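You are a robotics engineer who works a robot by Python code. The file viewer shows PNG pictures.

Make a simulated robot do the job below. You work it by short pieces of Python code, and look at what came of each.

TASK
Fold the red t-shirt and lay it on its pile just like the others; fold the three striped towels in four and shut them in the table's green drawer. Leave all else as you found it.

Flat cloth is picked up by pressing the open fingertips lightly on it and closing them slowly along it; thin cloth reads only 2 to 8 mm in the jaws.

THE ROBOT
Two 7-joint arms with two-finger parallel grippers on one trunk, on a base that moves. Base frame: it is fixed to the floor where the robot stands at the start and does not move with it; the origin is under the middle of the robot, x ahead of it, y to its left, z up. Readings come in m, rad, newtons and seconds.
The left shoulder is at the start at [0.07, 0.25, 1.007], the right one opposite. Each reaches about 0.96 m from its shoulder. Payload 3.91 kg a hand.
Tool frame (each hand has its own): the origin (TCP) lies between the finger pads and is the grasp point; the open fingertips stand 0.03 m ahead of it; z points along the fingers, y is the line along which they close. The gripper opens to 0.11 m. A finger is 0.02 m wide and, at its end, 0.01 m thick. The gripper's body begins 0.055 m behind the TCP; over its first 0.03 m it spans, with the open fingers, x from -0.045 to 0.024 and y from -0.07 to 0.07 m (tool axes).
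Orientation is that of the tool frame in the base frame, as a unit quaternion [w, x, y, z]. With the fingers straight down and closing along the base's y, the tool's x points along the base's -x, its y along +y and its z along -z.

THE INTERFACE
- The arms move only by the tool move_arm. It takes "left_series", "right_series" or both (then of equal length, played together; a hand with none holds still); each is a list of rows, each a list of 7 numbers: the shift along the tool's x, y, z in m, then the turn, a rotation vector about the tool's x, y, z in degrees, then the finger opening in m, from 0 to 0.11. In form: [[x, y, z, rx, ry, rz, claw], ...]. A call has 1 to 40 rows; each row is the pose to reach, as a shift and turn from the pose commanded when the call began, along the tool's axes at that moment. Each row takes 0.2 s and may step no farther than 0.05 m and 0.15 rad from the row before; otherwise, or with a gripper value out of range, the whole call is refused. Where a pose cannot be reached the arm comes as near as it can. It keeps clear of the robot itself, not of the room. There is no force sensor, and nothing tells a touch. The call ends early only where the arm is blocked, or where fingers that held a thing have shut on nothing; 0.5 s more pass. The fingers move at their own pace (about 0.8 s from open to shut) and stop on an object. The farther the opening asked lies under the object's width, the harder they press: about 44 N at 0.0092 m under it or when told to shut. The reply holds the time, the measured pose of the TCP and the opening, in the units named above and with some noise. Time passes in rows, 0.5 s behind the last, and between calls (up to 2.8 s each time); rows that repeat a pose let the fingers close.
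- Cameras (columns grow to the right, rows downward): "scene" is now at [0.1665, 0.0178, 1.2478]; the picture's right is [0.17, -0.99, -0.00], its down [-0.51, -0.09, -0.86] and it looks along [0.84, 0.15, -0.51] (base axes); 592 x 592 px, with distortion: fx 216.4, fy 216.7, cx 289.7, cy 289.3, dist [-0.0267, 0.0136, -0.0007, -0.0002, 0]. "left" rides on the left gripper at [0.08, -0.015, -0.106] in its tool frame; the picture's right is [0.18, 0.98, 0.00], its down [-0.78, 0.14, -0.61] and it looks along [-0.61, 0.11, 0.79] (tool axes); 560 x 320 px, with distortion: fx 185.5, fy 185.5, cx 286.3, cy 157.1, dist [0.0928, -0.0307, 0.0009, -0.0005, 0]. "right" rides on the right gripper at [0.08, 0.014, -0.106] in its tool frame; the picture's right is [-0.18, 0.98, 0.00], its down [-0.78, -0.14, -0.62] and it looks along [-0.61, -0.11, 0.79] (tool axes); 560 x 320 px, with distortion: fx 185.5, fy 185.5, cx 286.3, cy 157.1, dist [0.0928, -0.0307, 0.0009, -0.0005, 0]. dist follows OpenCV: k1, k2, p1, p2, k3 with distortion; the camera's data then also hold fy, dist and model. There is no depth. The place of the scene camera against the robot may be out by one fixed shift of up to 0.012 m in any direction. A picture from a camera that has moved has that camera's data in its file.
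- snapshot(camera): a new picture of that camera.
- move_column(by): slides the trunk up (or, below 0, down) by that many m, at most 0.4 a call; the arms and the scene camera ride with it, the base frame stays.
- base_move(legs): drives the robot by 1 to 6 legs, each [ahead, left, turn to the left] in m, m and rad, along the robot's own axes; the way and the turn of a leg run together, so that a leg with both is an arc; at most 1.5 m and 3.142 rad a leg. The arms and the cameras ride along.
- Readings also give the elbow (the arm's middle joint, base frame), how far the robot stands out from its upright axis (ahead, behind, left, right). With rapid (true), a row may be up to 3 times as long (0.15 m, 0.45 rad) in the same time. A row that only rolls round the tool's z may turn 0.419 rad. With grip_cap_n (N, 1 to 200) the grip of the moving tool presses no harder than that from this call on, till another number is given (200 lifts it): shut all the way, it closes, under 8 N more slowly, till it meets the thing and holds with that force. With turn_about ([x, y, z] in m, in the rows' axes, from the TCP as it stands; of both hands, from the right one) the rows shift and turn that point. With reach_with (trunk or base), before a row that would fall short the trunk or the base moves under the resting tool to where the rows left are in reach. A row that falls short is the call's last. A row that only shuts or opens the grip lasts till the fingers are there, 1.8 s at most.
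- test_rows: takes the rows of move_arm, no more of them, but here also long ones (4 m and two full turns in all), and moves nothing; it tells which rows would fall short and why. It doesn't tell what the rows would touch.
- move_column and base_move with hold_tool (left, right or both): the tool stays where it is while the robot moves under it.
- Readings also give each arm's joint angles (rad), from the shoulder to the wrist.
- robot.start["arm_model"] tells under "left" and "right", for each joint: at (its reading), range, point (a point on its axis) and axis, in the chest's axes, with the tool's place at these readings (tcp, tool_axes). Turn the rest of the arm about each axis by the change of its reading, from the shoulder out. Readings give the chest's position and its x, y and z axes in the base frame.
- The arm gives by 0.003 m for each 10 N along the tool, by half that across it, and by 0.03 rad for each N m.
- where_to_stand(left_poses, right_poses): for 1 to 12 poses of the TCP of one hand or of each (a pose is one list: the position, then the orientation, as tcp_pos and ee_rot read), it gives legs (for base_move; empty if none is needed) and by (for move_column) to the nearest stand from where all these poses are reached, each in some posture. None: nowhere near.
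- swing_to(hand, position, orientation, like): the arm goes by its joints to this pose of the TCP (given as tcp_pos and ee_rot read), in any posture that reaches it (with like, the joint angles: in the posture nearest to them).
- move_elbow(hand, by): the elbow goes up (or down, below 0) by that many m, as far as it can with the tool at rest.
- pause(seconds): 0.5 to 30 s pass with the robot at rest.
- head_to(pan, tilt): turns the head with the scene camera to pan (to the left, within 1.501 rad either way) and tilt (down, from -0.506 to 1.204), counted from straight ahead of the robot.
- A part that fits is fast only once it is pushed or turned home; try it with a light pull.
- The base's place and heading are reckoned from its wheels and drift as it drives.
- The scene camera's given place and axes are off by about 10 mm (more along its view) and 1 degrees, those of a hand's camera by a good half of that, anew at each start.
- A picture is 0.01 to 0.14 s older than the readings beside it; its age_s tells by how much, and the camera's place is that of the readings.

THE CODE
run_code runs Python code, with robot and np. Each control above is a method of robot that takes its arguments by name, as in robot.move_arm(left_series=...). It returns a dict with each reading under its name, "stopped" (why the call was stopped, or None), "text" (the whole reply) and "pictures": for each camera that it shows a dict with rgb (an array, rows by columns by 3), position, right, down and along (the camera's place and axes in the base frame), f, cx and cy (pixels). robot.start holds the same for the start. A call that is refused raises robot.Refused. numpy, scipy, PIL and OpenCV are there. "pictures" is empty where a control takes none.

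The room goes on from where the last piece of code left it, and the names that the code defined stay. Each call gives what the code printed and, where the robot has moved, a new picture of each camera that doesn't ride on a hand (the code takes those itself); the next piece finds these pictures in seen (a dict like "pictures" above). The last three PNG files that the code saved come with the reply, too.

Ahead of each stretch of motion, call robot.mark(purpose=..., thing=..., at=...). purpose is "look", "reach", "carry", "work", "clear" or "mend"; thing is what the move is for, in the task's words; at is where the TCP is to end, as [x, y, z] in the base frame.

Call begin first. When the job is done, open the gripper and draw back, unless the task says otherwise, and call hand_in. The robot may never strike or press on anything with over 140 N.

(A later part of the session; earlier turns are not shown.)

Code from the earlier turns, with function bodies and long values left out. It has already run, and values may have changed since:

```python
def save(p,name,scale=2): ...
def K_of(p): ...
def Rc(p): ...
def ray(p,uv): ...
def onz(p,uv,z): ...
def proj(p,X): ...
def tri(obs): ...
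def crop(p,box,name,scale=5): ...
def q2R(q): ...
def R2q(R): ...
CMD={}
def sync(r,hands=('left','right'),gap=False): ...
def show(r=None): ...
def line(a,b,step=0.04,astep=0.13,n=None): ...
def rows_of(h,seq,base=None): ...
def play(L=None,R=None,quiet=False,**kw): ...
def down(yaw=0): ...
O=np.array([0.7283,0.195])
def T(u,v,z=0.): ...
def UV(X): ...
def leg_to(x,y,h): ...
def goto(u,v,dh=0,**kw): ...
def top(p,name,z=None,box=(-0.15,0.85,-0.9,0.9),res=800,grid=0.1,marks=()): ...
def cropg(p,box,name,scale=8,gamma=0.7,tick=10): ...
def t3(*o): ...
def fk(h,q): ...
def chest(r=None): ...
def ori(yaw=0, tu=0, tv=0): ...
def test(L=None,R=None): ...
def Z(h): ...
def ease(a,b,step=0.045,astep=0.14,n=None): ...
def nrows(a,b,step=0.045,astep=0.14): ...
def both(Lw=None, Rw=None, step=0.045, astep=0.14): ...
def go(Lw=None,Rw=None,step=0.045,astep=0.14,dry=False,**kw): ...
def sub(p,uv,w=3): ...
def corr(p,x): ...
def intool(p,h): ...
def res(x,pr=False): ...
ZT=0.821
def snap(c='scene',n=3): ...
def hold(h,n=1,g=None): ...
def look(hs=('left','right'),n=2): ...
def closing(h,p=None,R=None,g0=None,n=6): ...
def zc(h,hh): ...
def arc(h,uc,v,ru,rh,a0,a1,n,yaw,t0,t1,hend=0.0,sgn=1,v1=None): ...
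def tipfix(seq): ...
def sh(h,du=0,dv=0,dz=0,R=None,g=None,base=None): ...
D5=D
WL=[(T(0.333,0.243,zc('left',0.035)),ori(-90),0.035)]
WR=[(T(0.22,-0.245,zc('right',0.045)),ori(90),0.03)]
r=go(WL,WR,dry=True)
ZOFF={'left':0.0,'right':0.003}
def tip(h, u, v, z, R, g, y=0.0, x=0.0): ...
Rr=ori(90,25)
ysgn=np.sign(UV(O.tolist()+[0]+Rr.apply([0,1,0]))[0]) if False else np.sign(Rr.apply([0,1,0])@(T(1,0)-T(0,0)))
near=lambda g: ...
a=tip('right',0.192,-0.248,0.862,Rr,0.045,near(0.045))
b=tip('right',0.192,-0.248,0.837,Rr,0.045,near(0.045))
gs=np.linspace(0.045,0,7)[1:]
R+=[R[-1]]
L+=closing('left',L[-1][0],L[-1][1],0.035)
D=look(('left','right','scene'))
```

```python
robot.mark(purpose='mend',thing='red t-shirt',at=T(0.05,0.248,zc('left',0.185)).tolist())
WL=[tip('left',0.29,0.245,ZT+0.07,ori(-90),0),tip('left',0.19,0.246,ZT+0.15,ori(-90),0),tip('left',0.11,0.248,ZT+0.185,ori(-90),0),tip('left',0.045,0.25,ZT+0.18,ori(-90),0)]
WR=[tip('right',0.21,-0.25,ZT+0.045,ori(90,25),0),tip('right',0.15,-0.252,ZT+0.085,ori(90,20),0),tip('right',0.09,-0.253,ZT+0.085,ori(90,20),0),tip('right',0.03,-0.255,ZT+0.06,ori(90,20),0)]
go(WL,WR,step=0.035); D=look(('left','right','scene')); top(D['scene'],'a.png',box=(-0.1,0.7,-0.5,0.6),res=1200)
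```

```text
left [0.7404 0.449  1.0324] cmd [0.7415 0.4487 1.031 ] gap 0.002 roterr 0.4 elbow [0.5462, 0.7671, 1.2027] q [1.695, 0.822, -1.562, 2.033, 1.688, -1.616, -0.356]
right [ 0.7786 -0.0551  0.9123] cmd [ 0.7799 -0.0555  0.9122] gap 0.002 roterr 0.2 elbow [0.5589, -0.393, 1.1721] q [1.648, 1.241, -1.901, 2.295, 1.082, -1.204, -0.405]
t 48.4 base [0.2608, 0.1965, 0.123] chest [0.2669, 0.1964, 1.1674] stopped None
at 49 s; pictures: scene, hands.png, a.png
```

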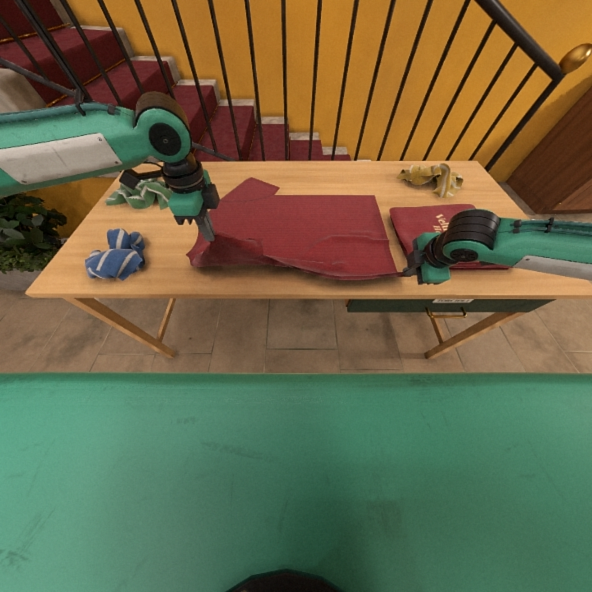

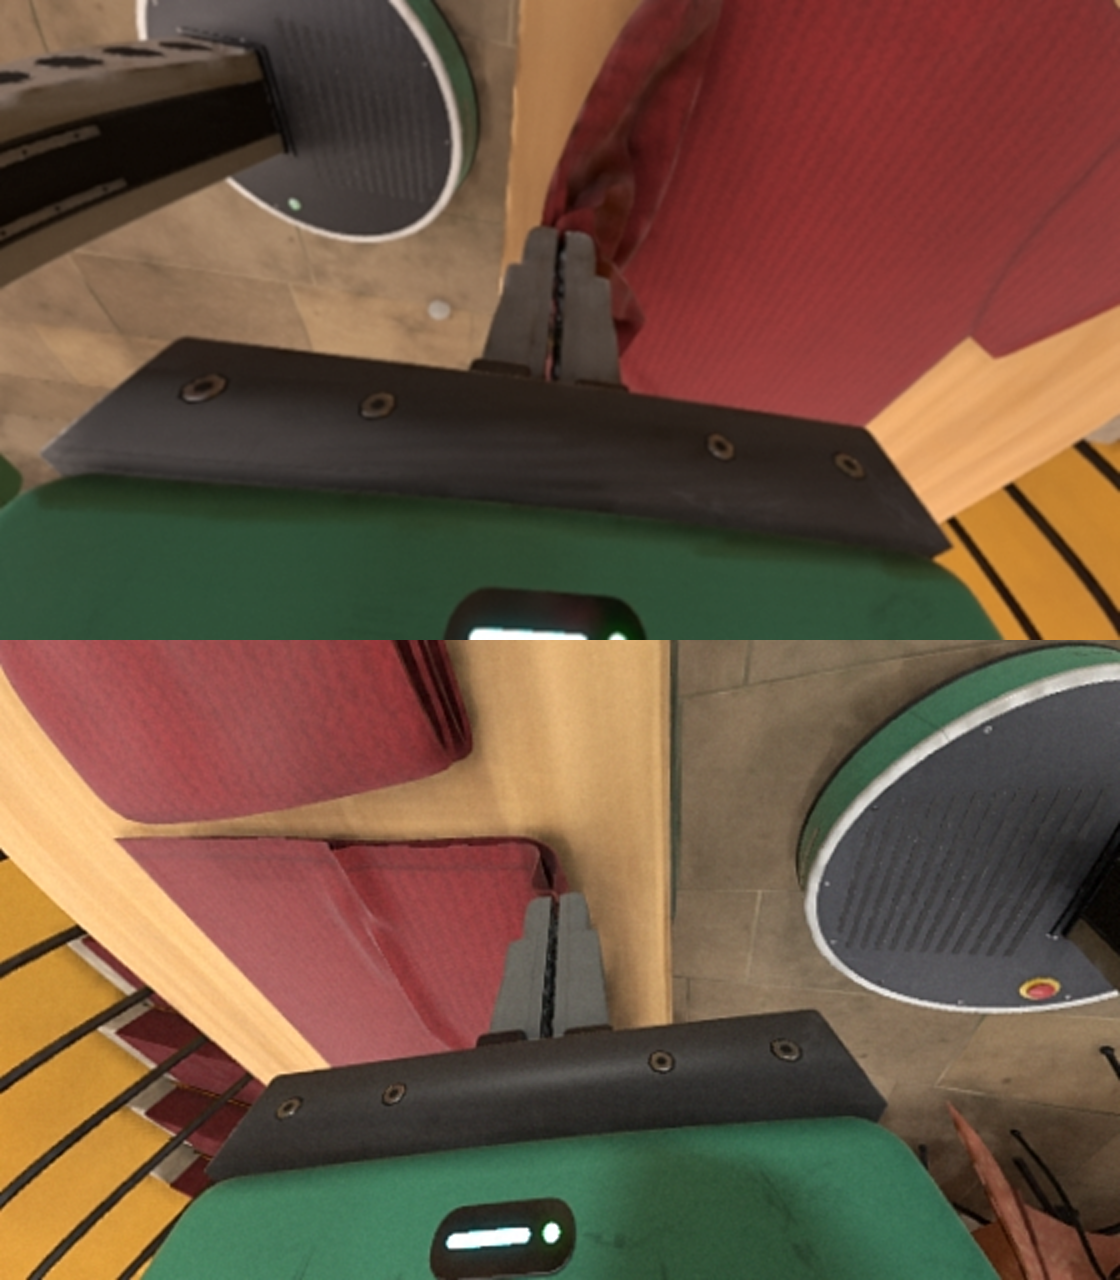

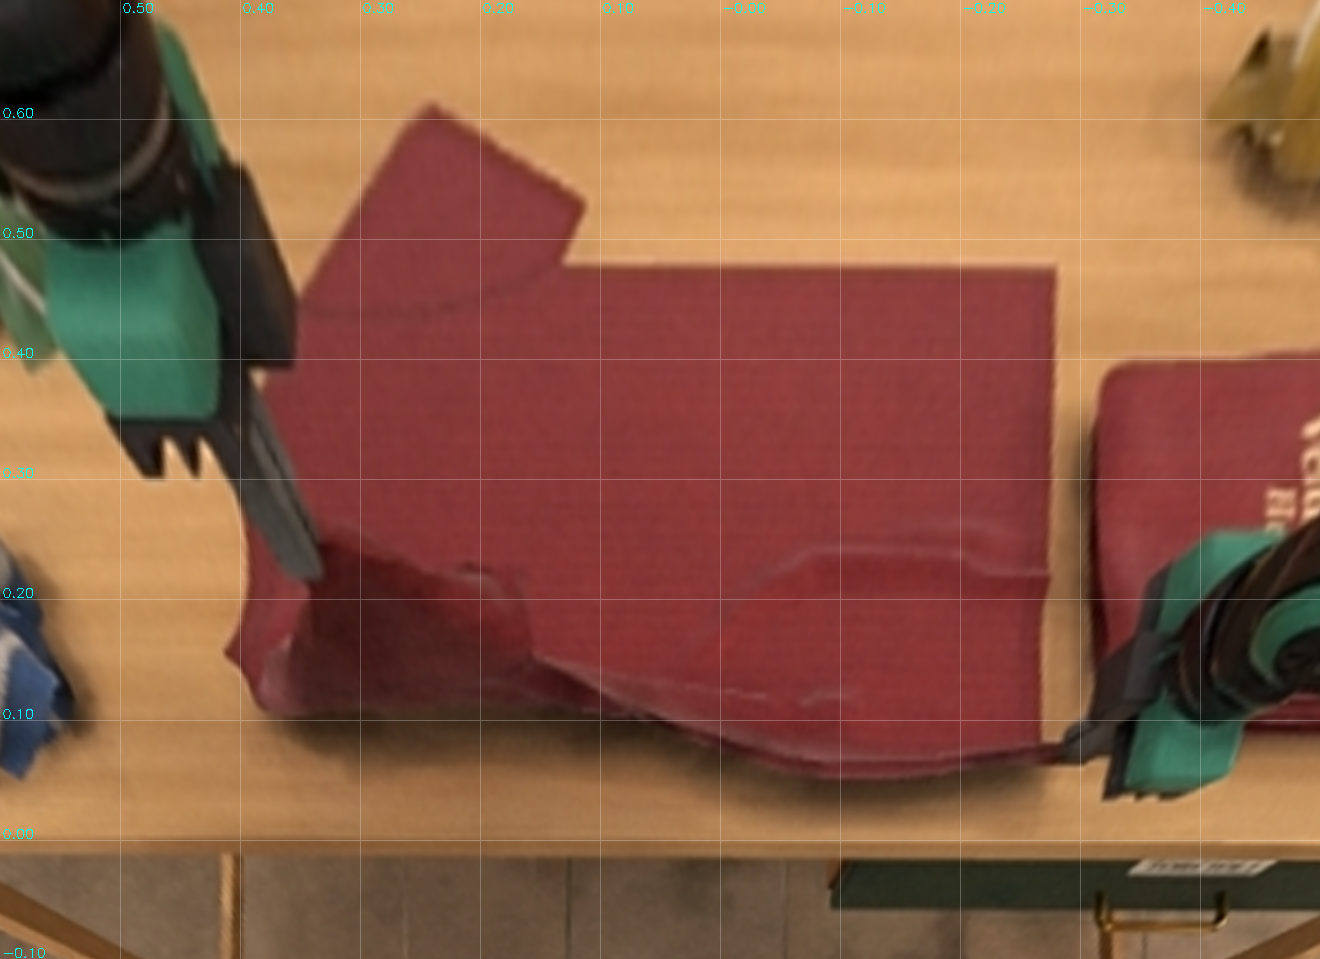

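```python
robot.mark(purpose='mend',thing='red t-shirt',at=T(0.245,0.25,zc('left',0.012)).tolist())
WL=[tip('left',-0.005,0.255,ZT+0.155,ori(-90),0),tip('left',0.10,0.253,ZT+0.15,ori(-90,-5),0),tip('left',0.19,0.252,ZT+0.09,ori(-90,-12),0),tip('left',0.245,0.25,ZT+0.014,ori(-90,-18),0)]
WR=[tip('right',0.005,-0.258,ZT+0.04,ori(90,20),0),tip('right',0.085,-0.257,ZT+0.072,ori(90,0),0),tip('right',0.135,-0.257,ZT+0.052,ori(90,-18),0),tip('right',0.158,-0.257,ZT+0.016,ori(90,-33),0)]
go(WL,WR,step=0.03); D=look(('left','right','scene')); top(D['scene'],'a.png',box=(-0.1,0.7,-0.5,0.6),res=1200)
```

```text
left [0.9488 0.4748 0.8648] cmd [0.9491 0.475  0.8635] gap 0.002 roterr 0.2 elbow [0.6621, 0.616, 1.1171] q [1.443, 0.34, -1.667, 0.895, 1.726, -1.649, -1.019]
right [ 0.9325 -0.0383  0.8659] cmd [ 0.9336 -0.0381  0.8652] gap 0.002 roterr 0.3 elbow [0.7288, -0.208, 1.1479] q [1.532, 0.604, -1.904, 1.096, 1.96, -1.749, -1.112]
t 52.0 base [0.2609, 0.1965, 0.123] chest [0.269, 0.1965, 1.1671] stopped None
at 52 s; pictures: scene, hands.png, a.png
```

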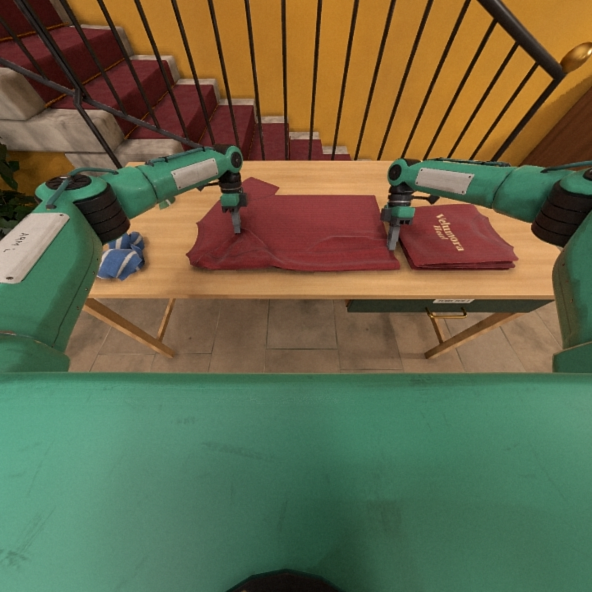

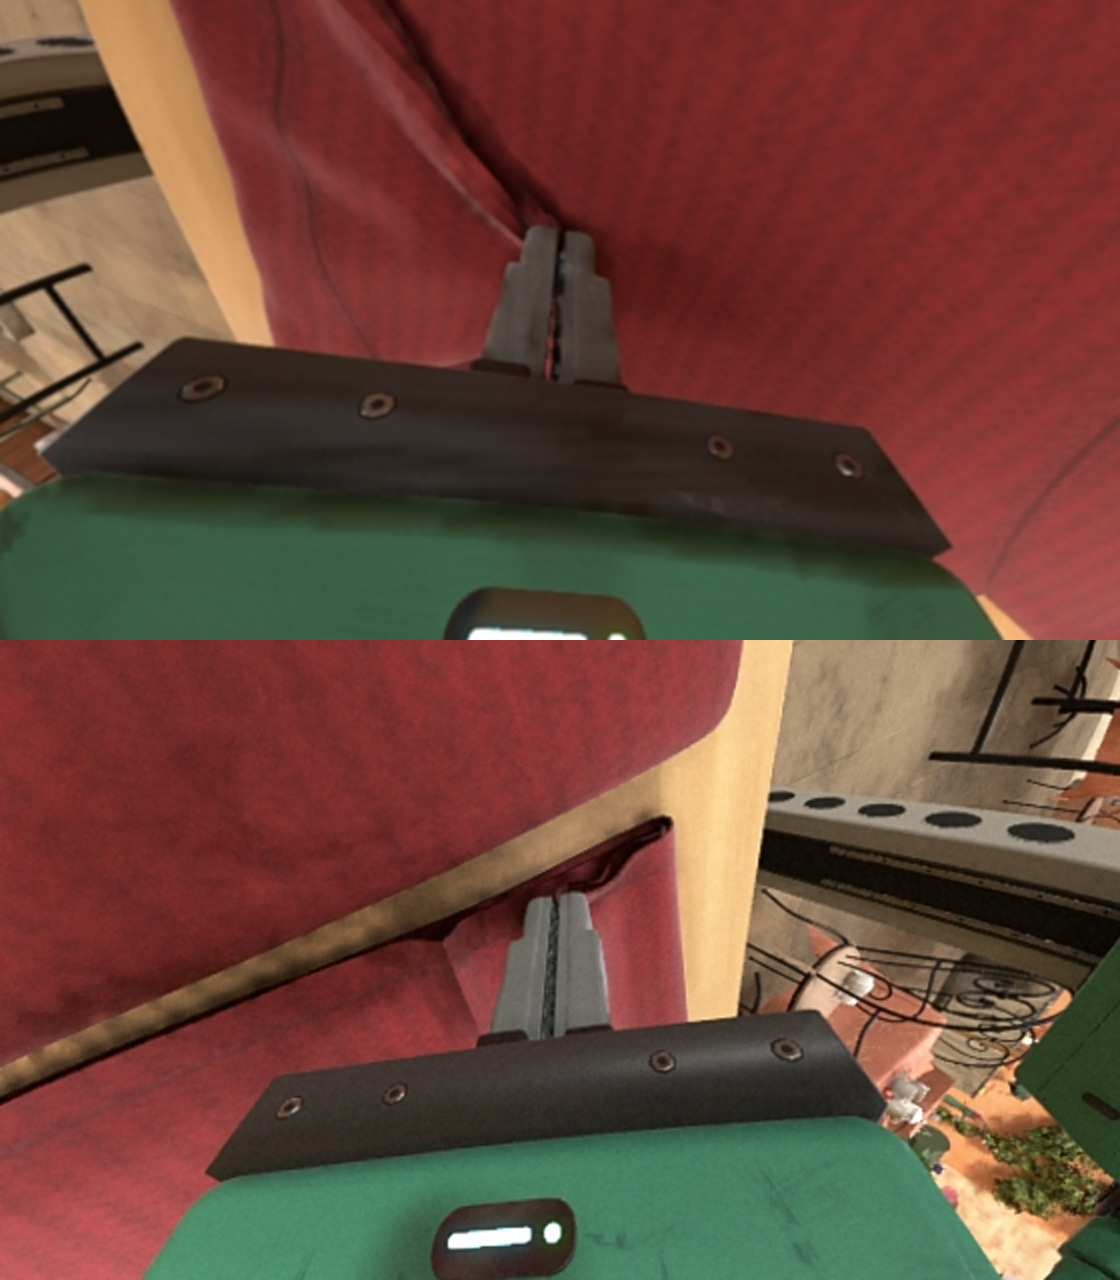

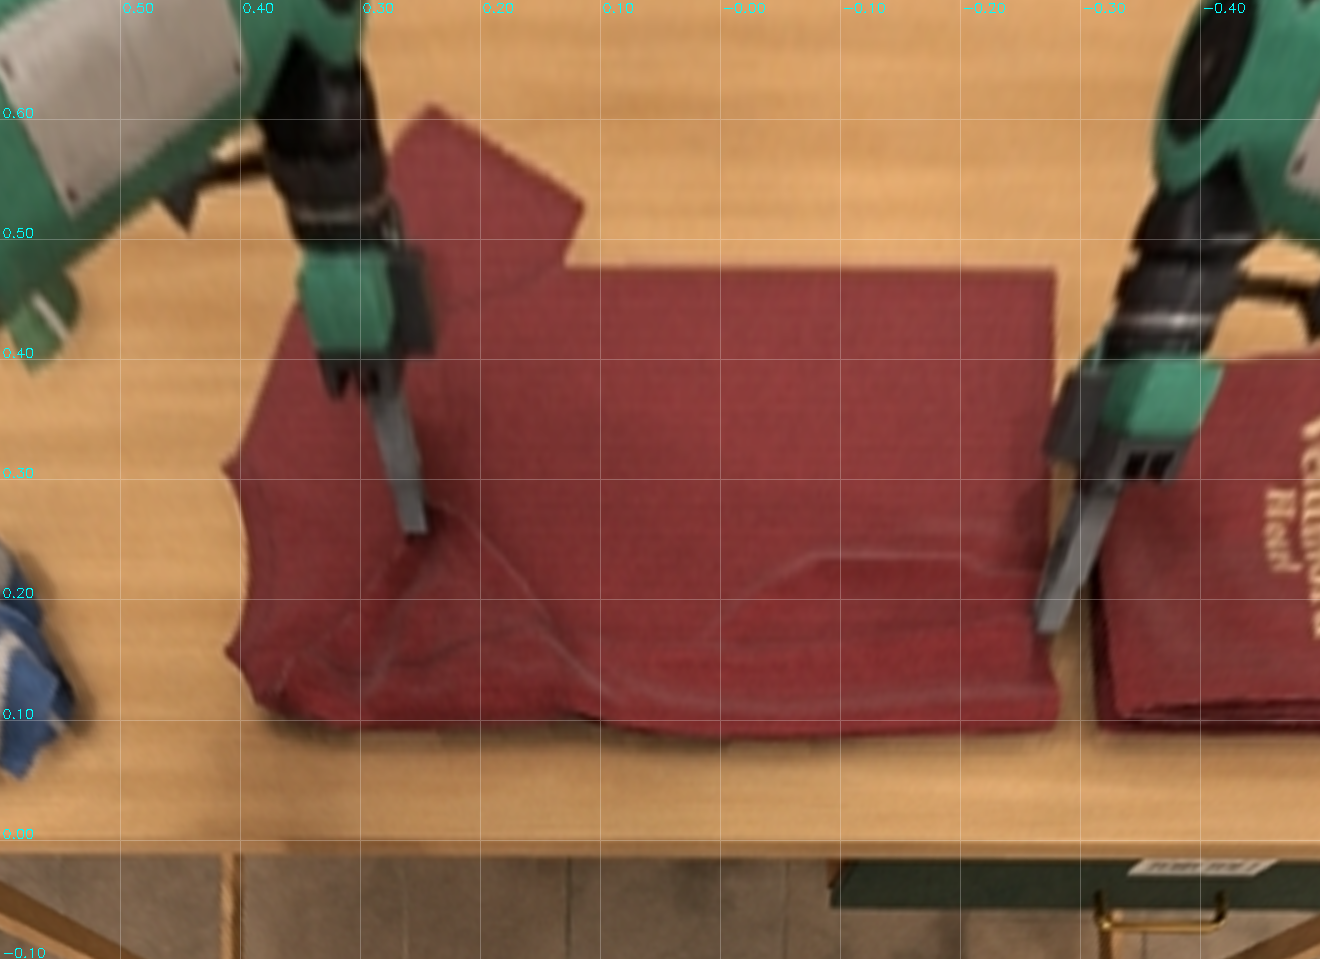

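```python
robot.mark(purpose='clear',thing='red t-shirt',at=T(0.30,0.25,zc('left',0.09)).tolist())
l1=tip('left',0.262,0.25,ZT+0.013,ori(-90,-18),0); r1=tip('right',0.162,-0.257,ZT+0.015,ori(90,-33),0)
L=[l1,sh('left',0.005,0,0.002,g=0.025,base=l1),sh('left',0.012,0,0.01,g=0.035,base=l1),sh('left',0.025,0,0.04,g=0.035,base=l1),sh('left',0.03,0,0.08,R=ori(-96,-13),g=0.035,base=l1)]
R=[r1,sh('right',0.005,0,0.002,g=0.025,base=r1),sh('right',0.018,0,0.012,g=0.035,base=r1),sh('right',0.035,0,0.04,g=0.035,base=r1),sh('right',0.05,0,0.08,R=ori(96,-28),g=0.035,base=r1)]
play(L,R,quiet=True)
robot.mark(purpose='reach',thing='red t-shirt',at=T(0.585,0.24,zc('left',0.04)).tolist())
goto(-0.215,0.07)
D=look(('left','right','scene')); top(D['scene'],'a.png',box=(-0.1,0.7,-0.5,0.6),res=1200); show()
```

```text
base uv [-0.2157  0.067   0.    ] 0.0050000000000000044
left [1.2368 0.5226 0.9437] cmd [1.2368 0.5226 0.9437] gap 0.0348 roterr 0.0 elbow [0.918, 0.6311, 1.1581] q [1.552, 0.265, -1.649, 0.735, 1.719, -1.703, -1.21]
right [1.2272 0.0103 0.9453] cmd [1.2272 0.0103 0.9453] gap 0.0348 roterr 0.0 elbow [0.9812, -0.1388, 1.1809] q [1.627, 0.531, -1.864, 0.934, 1.951, -1.84, -1.283]
t 57.0 base [0.5059, 0.2344, 0.131] chest [0.5112, 0.2393, 1.1668] stopped None
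at 57 s; pictures: scene, hands.png, a.png
```

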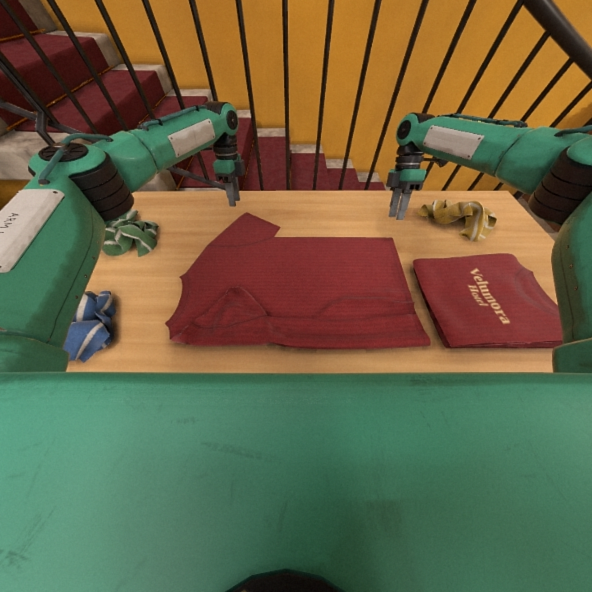

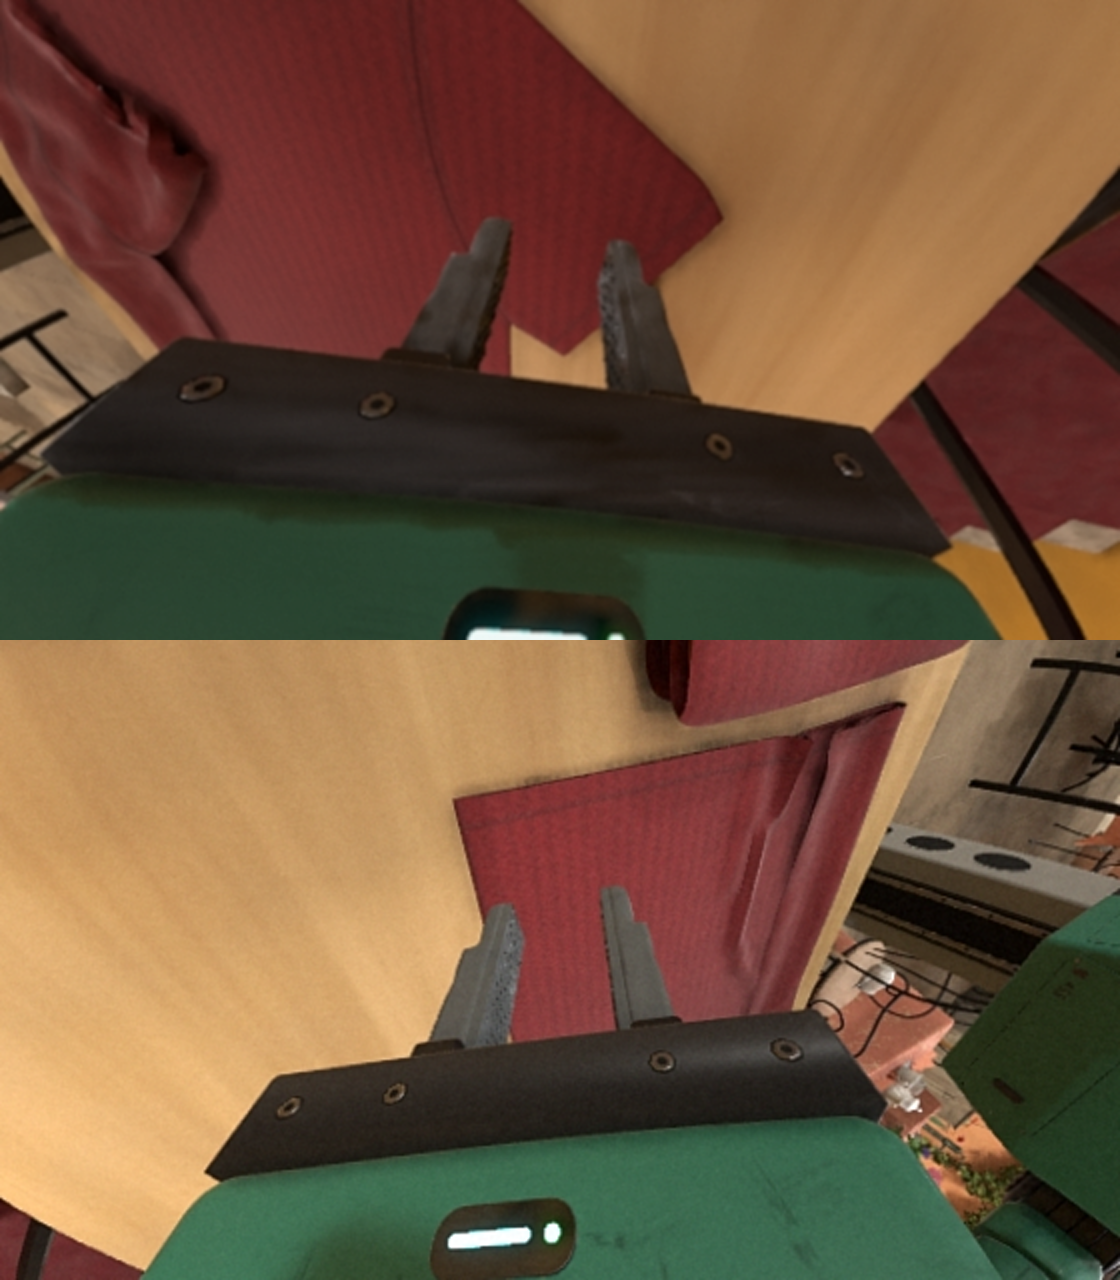

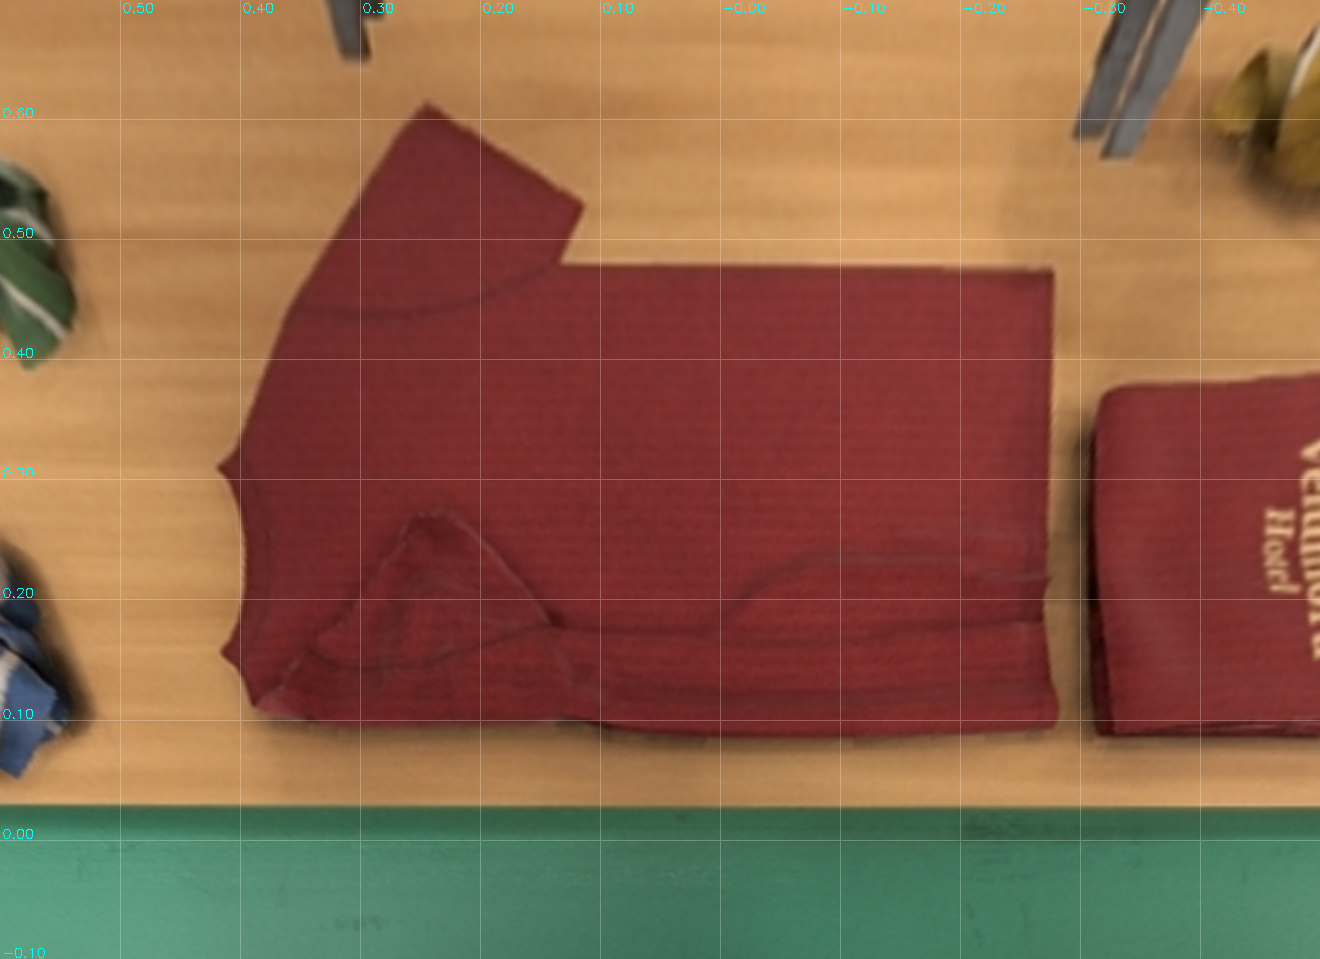

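```python
gl=(0.590,0.238); gr=(0.461,-0.247)
def farpath():
    WL=[tip('left',*gl,ZT+0.03,ori(180,0),0.03),tip('left',*gl,ZT,ori(180,0),0.03),tip('left',0.53,0.24,ZT+0.10,ori(180,8),0),tip('left',0.37,0.24,ZT+0.185,ori(180,25),0),tip('left',0.25,0.24,ZT+0.12,ori(180,35),0),tip('left',0.172,0.24,ZT+0.025,ori(180,42),0)]
    WR=[tip('right',*gr,ZT+0.03,ori(180,0),0.035),tip('right',*gr,ZT,ori(180,0),0.035),tip('right',0.435,-0.24,ZT+0.045,ori(180,10),0),tip('right',0.365,-0.24,ZT+0.082,ori(180,30),0),tip('right',0.315,-0.24,ZT+0.06,ori(180,45),0),tip('right',0.288,-0.24,ZT+0.018,ori(180,55),0)]
    return WL,WR
WL,WR=farpath()
r=test(WL,WR)
```

```text
left hand would fall short: row 6 (row 6: joint 4 at its end (1 is at the shoulder); short by 0.115 m and 0.122 rad; the last pose is in reach with the trunk moved by 0.05 m; with reach_with the robot looks for a place from which the rows are in reach)
at 57 s; pictures: scene
```

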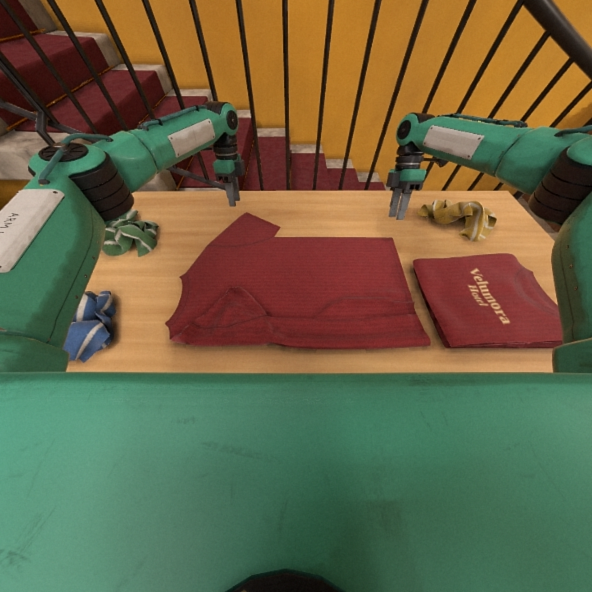

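```python
for t in (35,30,25):
    WL[4]=tip('left',0.25,0.24,ZT+0.12,ori(180,t),0); WL[5]=tip('left',0.165,0.24,ZT+0.025,ori(180,t),0)
    print(t); r=test(WL,WR)
    if 'every' in r['text']: break
robot.mark(purpose='reach',thing='red t-shirt',at=WL[1][0].tolist())
def press(h,u,v,R,g,d=0.003): return tip(h,u,v,ZT+0.001-d,R,g)
go([WL[0],press('left',*gl,ori(180),0.03)],[WR[0],press('right',*gr,ori(180),0.035,0.002)],step=[0.045,0.012])
D=look(('left','right'))
```

```text
35
left hand would fall short: row 6 (row 6: joint 4 at its end (1 is at the shoulder); short by 0.114 m and 0.0 rad; the last pose is in reach with the trunk moved by 0.1 m; with reach_with the robot looks for a place from which the rows are in reach)
30
left hand would fall short: row 6 (row 6: joint 4 at its end (1 is at the shoulder); short by 0.086 m and 0.0 rad; the last pose is in reach with the trunk moved by 0.05 m; with reach_with the robot looks for a place from which the rows are in reach)
25
left hand would fall short: row 6 (row 6: joint 4 at its end (1 is at the shoulder); short by 0.054 m and 0.0 rad; the last pose is in reach with the trunk moved by 0.05 m; with reach_with the robot looks for a place from which the rows are in reach)
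left [1.2833 0.5049 0.8519] cmd [1.2837 0.5053 0.849 ] gap 0.029 roterr 0.2 elbow [0.9248, 0.5951, 1.1091] q [1.426, 0.173, -1.642, 0.597, 1.573, -1.393, -2.716]
right [1.2154 0.0076 0.8559] cmd [1.2167 0.0079 0.853 ] gap 0.0348 roterr 0.2 elbow [0.938, -0.2219, 1.149] q [1.524, 0.764, -1.81, 1.391, 1.581, -1.297, -2.51]
t 60.3 base [0.5057, 0.2344, 0.131] chest [0.5088, 0.2388, 1.1674] stopped None
at 60 s; pictures: scene, hands.png
```

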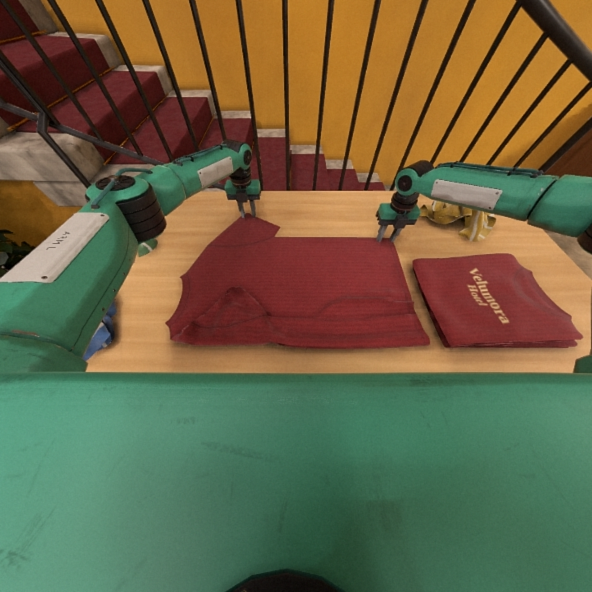

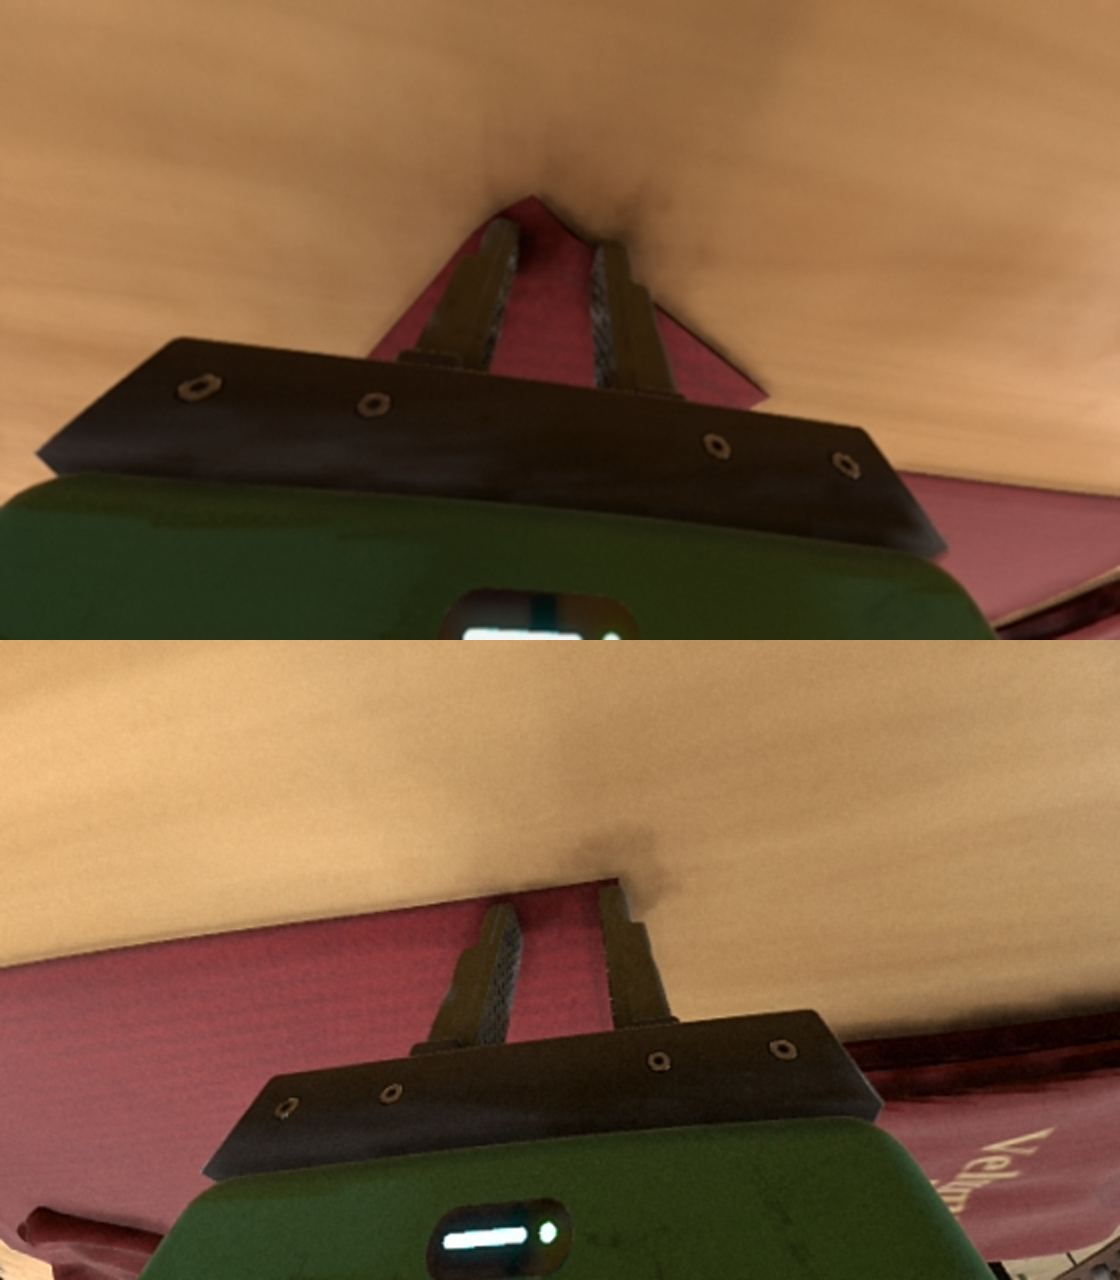

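```python
robot.mark(purpose='work',thing='red t-shirt',at=WL[5][0].tolist())
L=closing('left',n=5); R=closing('right',n=5)
R=[(p+(T(0,0.011*min(1,(i+1)/5))-T(0,0)),Rr_,g) for i,(p,Rr_,g) in enumerate(R)]
r=play(L,R,quiet=True); print(r['left_finger_gap'],r['right_finger_gap'])
if min(r['left_finger_gap'],r['right_finger_gap'])>0.001:
    go([tip('left',0.55,0.238,ZT+0.085,ori(180,6),0),tip('left',0.425,0.238,ZT+0.178,ori(180,20),0)],
       [tip('right',0.448,-0.238,ZT+0.032,ori(180,8),0),tip('right',0.422,-0.238,ZT+0.062,ori(180,22),0)],step=0.035,quiet=True)
    r=robot.base_move(legs=[[-0.10,0,0]]); sync(r); show()
    print(UV(CMD['left'][0]),UV(CMD['right'][0]))
D=look(('left','right','scene')); top(D['scene'],'a.png',box=(-0.1,0.7,-0.5,0.6),res=1200)
```

```text
0.003 0.0032
left [1.011  0.4702 1.0266] cmd [1.011  0.4702 1.0266] gap 0.0029 roterr 0.0 elbow [0.7249, 0.7632, 1.211] q [1.714, 0.695, -1.646, 1.831, 1.36, -1.412, -1.986]
right [ 1.0664 -0.0026  0.9133] cmd [ 1.0664 -0.0026  0.9133] gap 0.0032 roterr 0.0 elbow [0.7791, -0.3051, 1.171] q [1.613, 0.997, -1.82, 1.868, 1.204, -1.124, -2.161]
t 66.2 base [0.4014, 0.2282, 0.131] chest [0.41, 0.2263, 1.1662] stopped None
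[0.315  0.2375 1.0266] [ 0.3106 -0.2385  0.9133]
at 67 s; pictures: scene, hands.png, a.png
```

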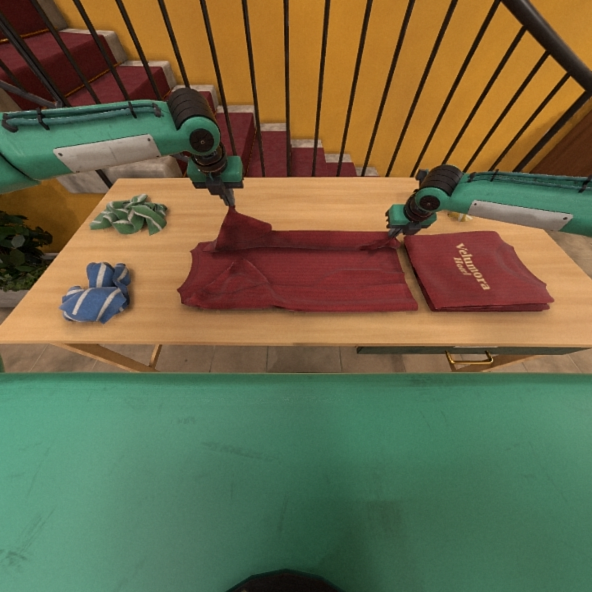

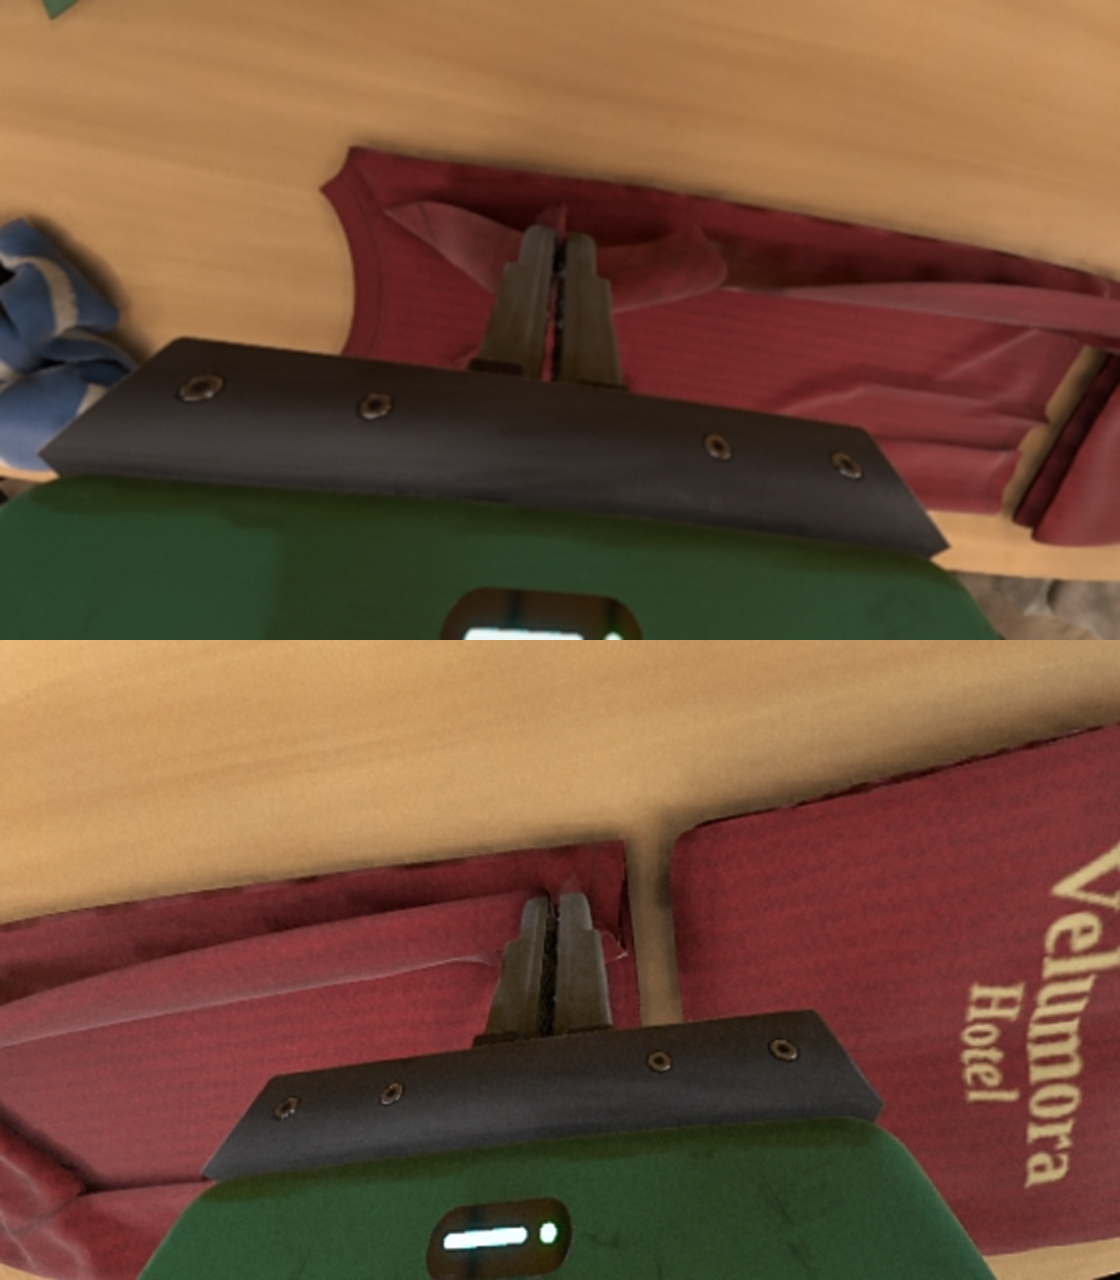

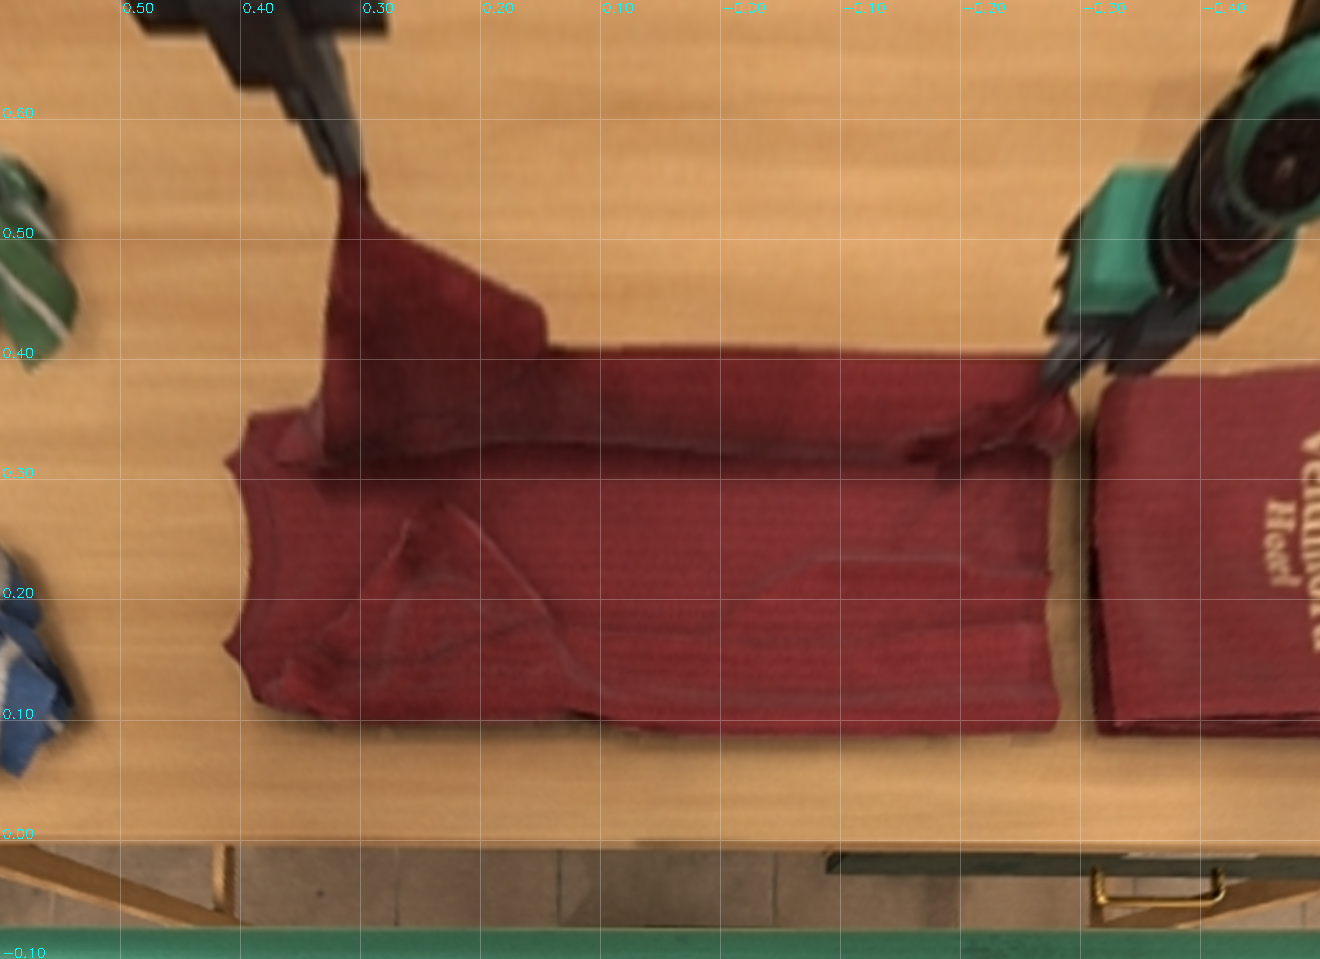

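```python
print(UV(onz(D['left'],[(175,74),(300,90),(500,125)],ZT+0.006)),UV(onz(D['right'],[(312,101),(150,119),(10,140)],ZT+0.006)))
WL=[tip('left',0.255,0.238,ZT+0.115,ori(180,33),0),tip('left',0.175,0.238,ZT+0.028,ori(180,42),0)]
WR=[tip('right',0.305,-0.24,ZT+0.045,ori(180,42),0),tip('right',0.287,-0.243,ZT+0.018,ori(180,56),0)]
r=go(WL,WR,step=0.03,dry=True)
if 'every' in r['text']:
    go(WL,WR,step=0.03)
    D=look(('left','right','scene')); top(D['scene'],'a.png',box=(-0.1,0.7,-0.5,0.6),res=1200)
```

```text
[[ 0.3475  0.3895  0.827 ]
 [ 0.3607  0.2053  0.827 ]
 [ 0.3601 -0.1392  0.827 ]] [[ 0.3446 -0.273   0.827 ]
 [ 0.3539 -0.0899  0.827 ]
 [ 0.3572  0.0884  0.827 ]]
every row is in reach
left [0.8521 0.4507 0.8708] cmd [0.8521 0.4506 0.8713] gap 0.0029 roterr 0.3 elbow [0.689, 0.7931, 1.106] q [1.386, 0.805, -1.925, 2.384, 0.377, -1.452, -1.358]
right [ 1.0184 -0.0131  0.8607] cmd [ 1.0189 -0.0131  0.8588] gap 0.0032 roterr 0.3 elbow [0.72, -0.346, 1.1089] q [1.271, 1.157, -1.827, 2.142, 0.058, -0.97, -1.499]
t 70.0 base [0.4015, 0.2282, 0.131] chest [0.4081, 0.2264, 1.166] stopped None
at 70 s; pictures: scene, hands.png, a.png
```

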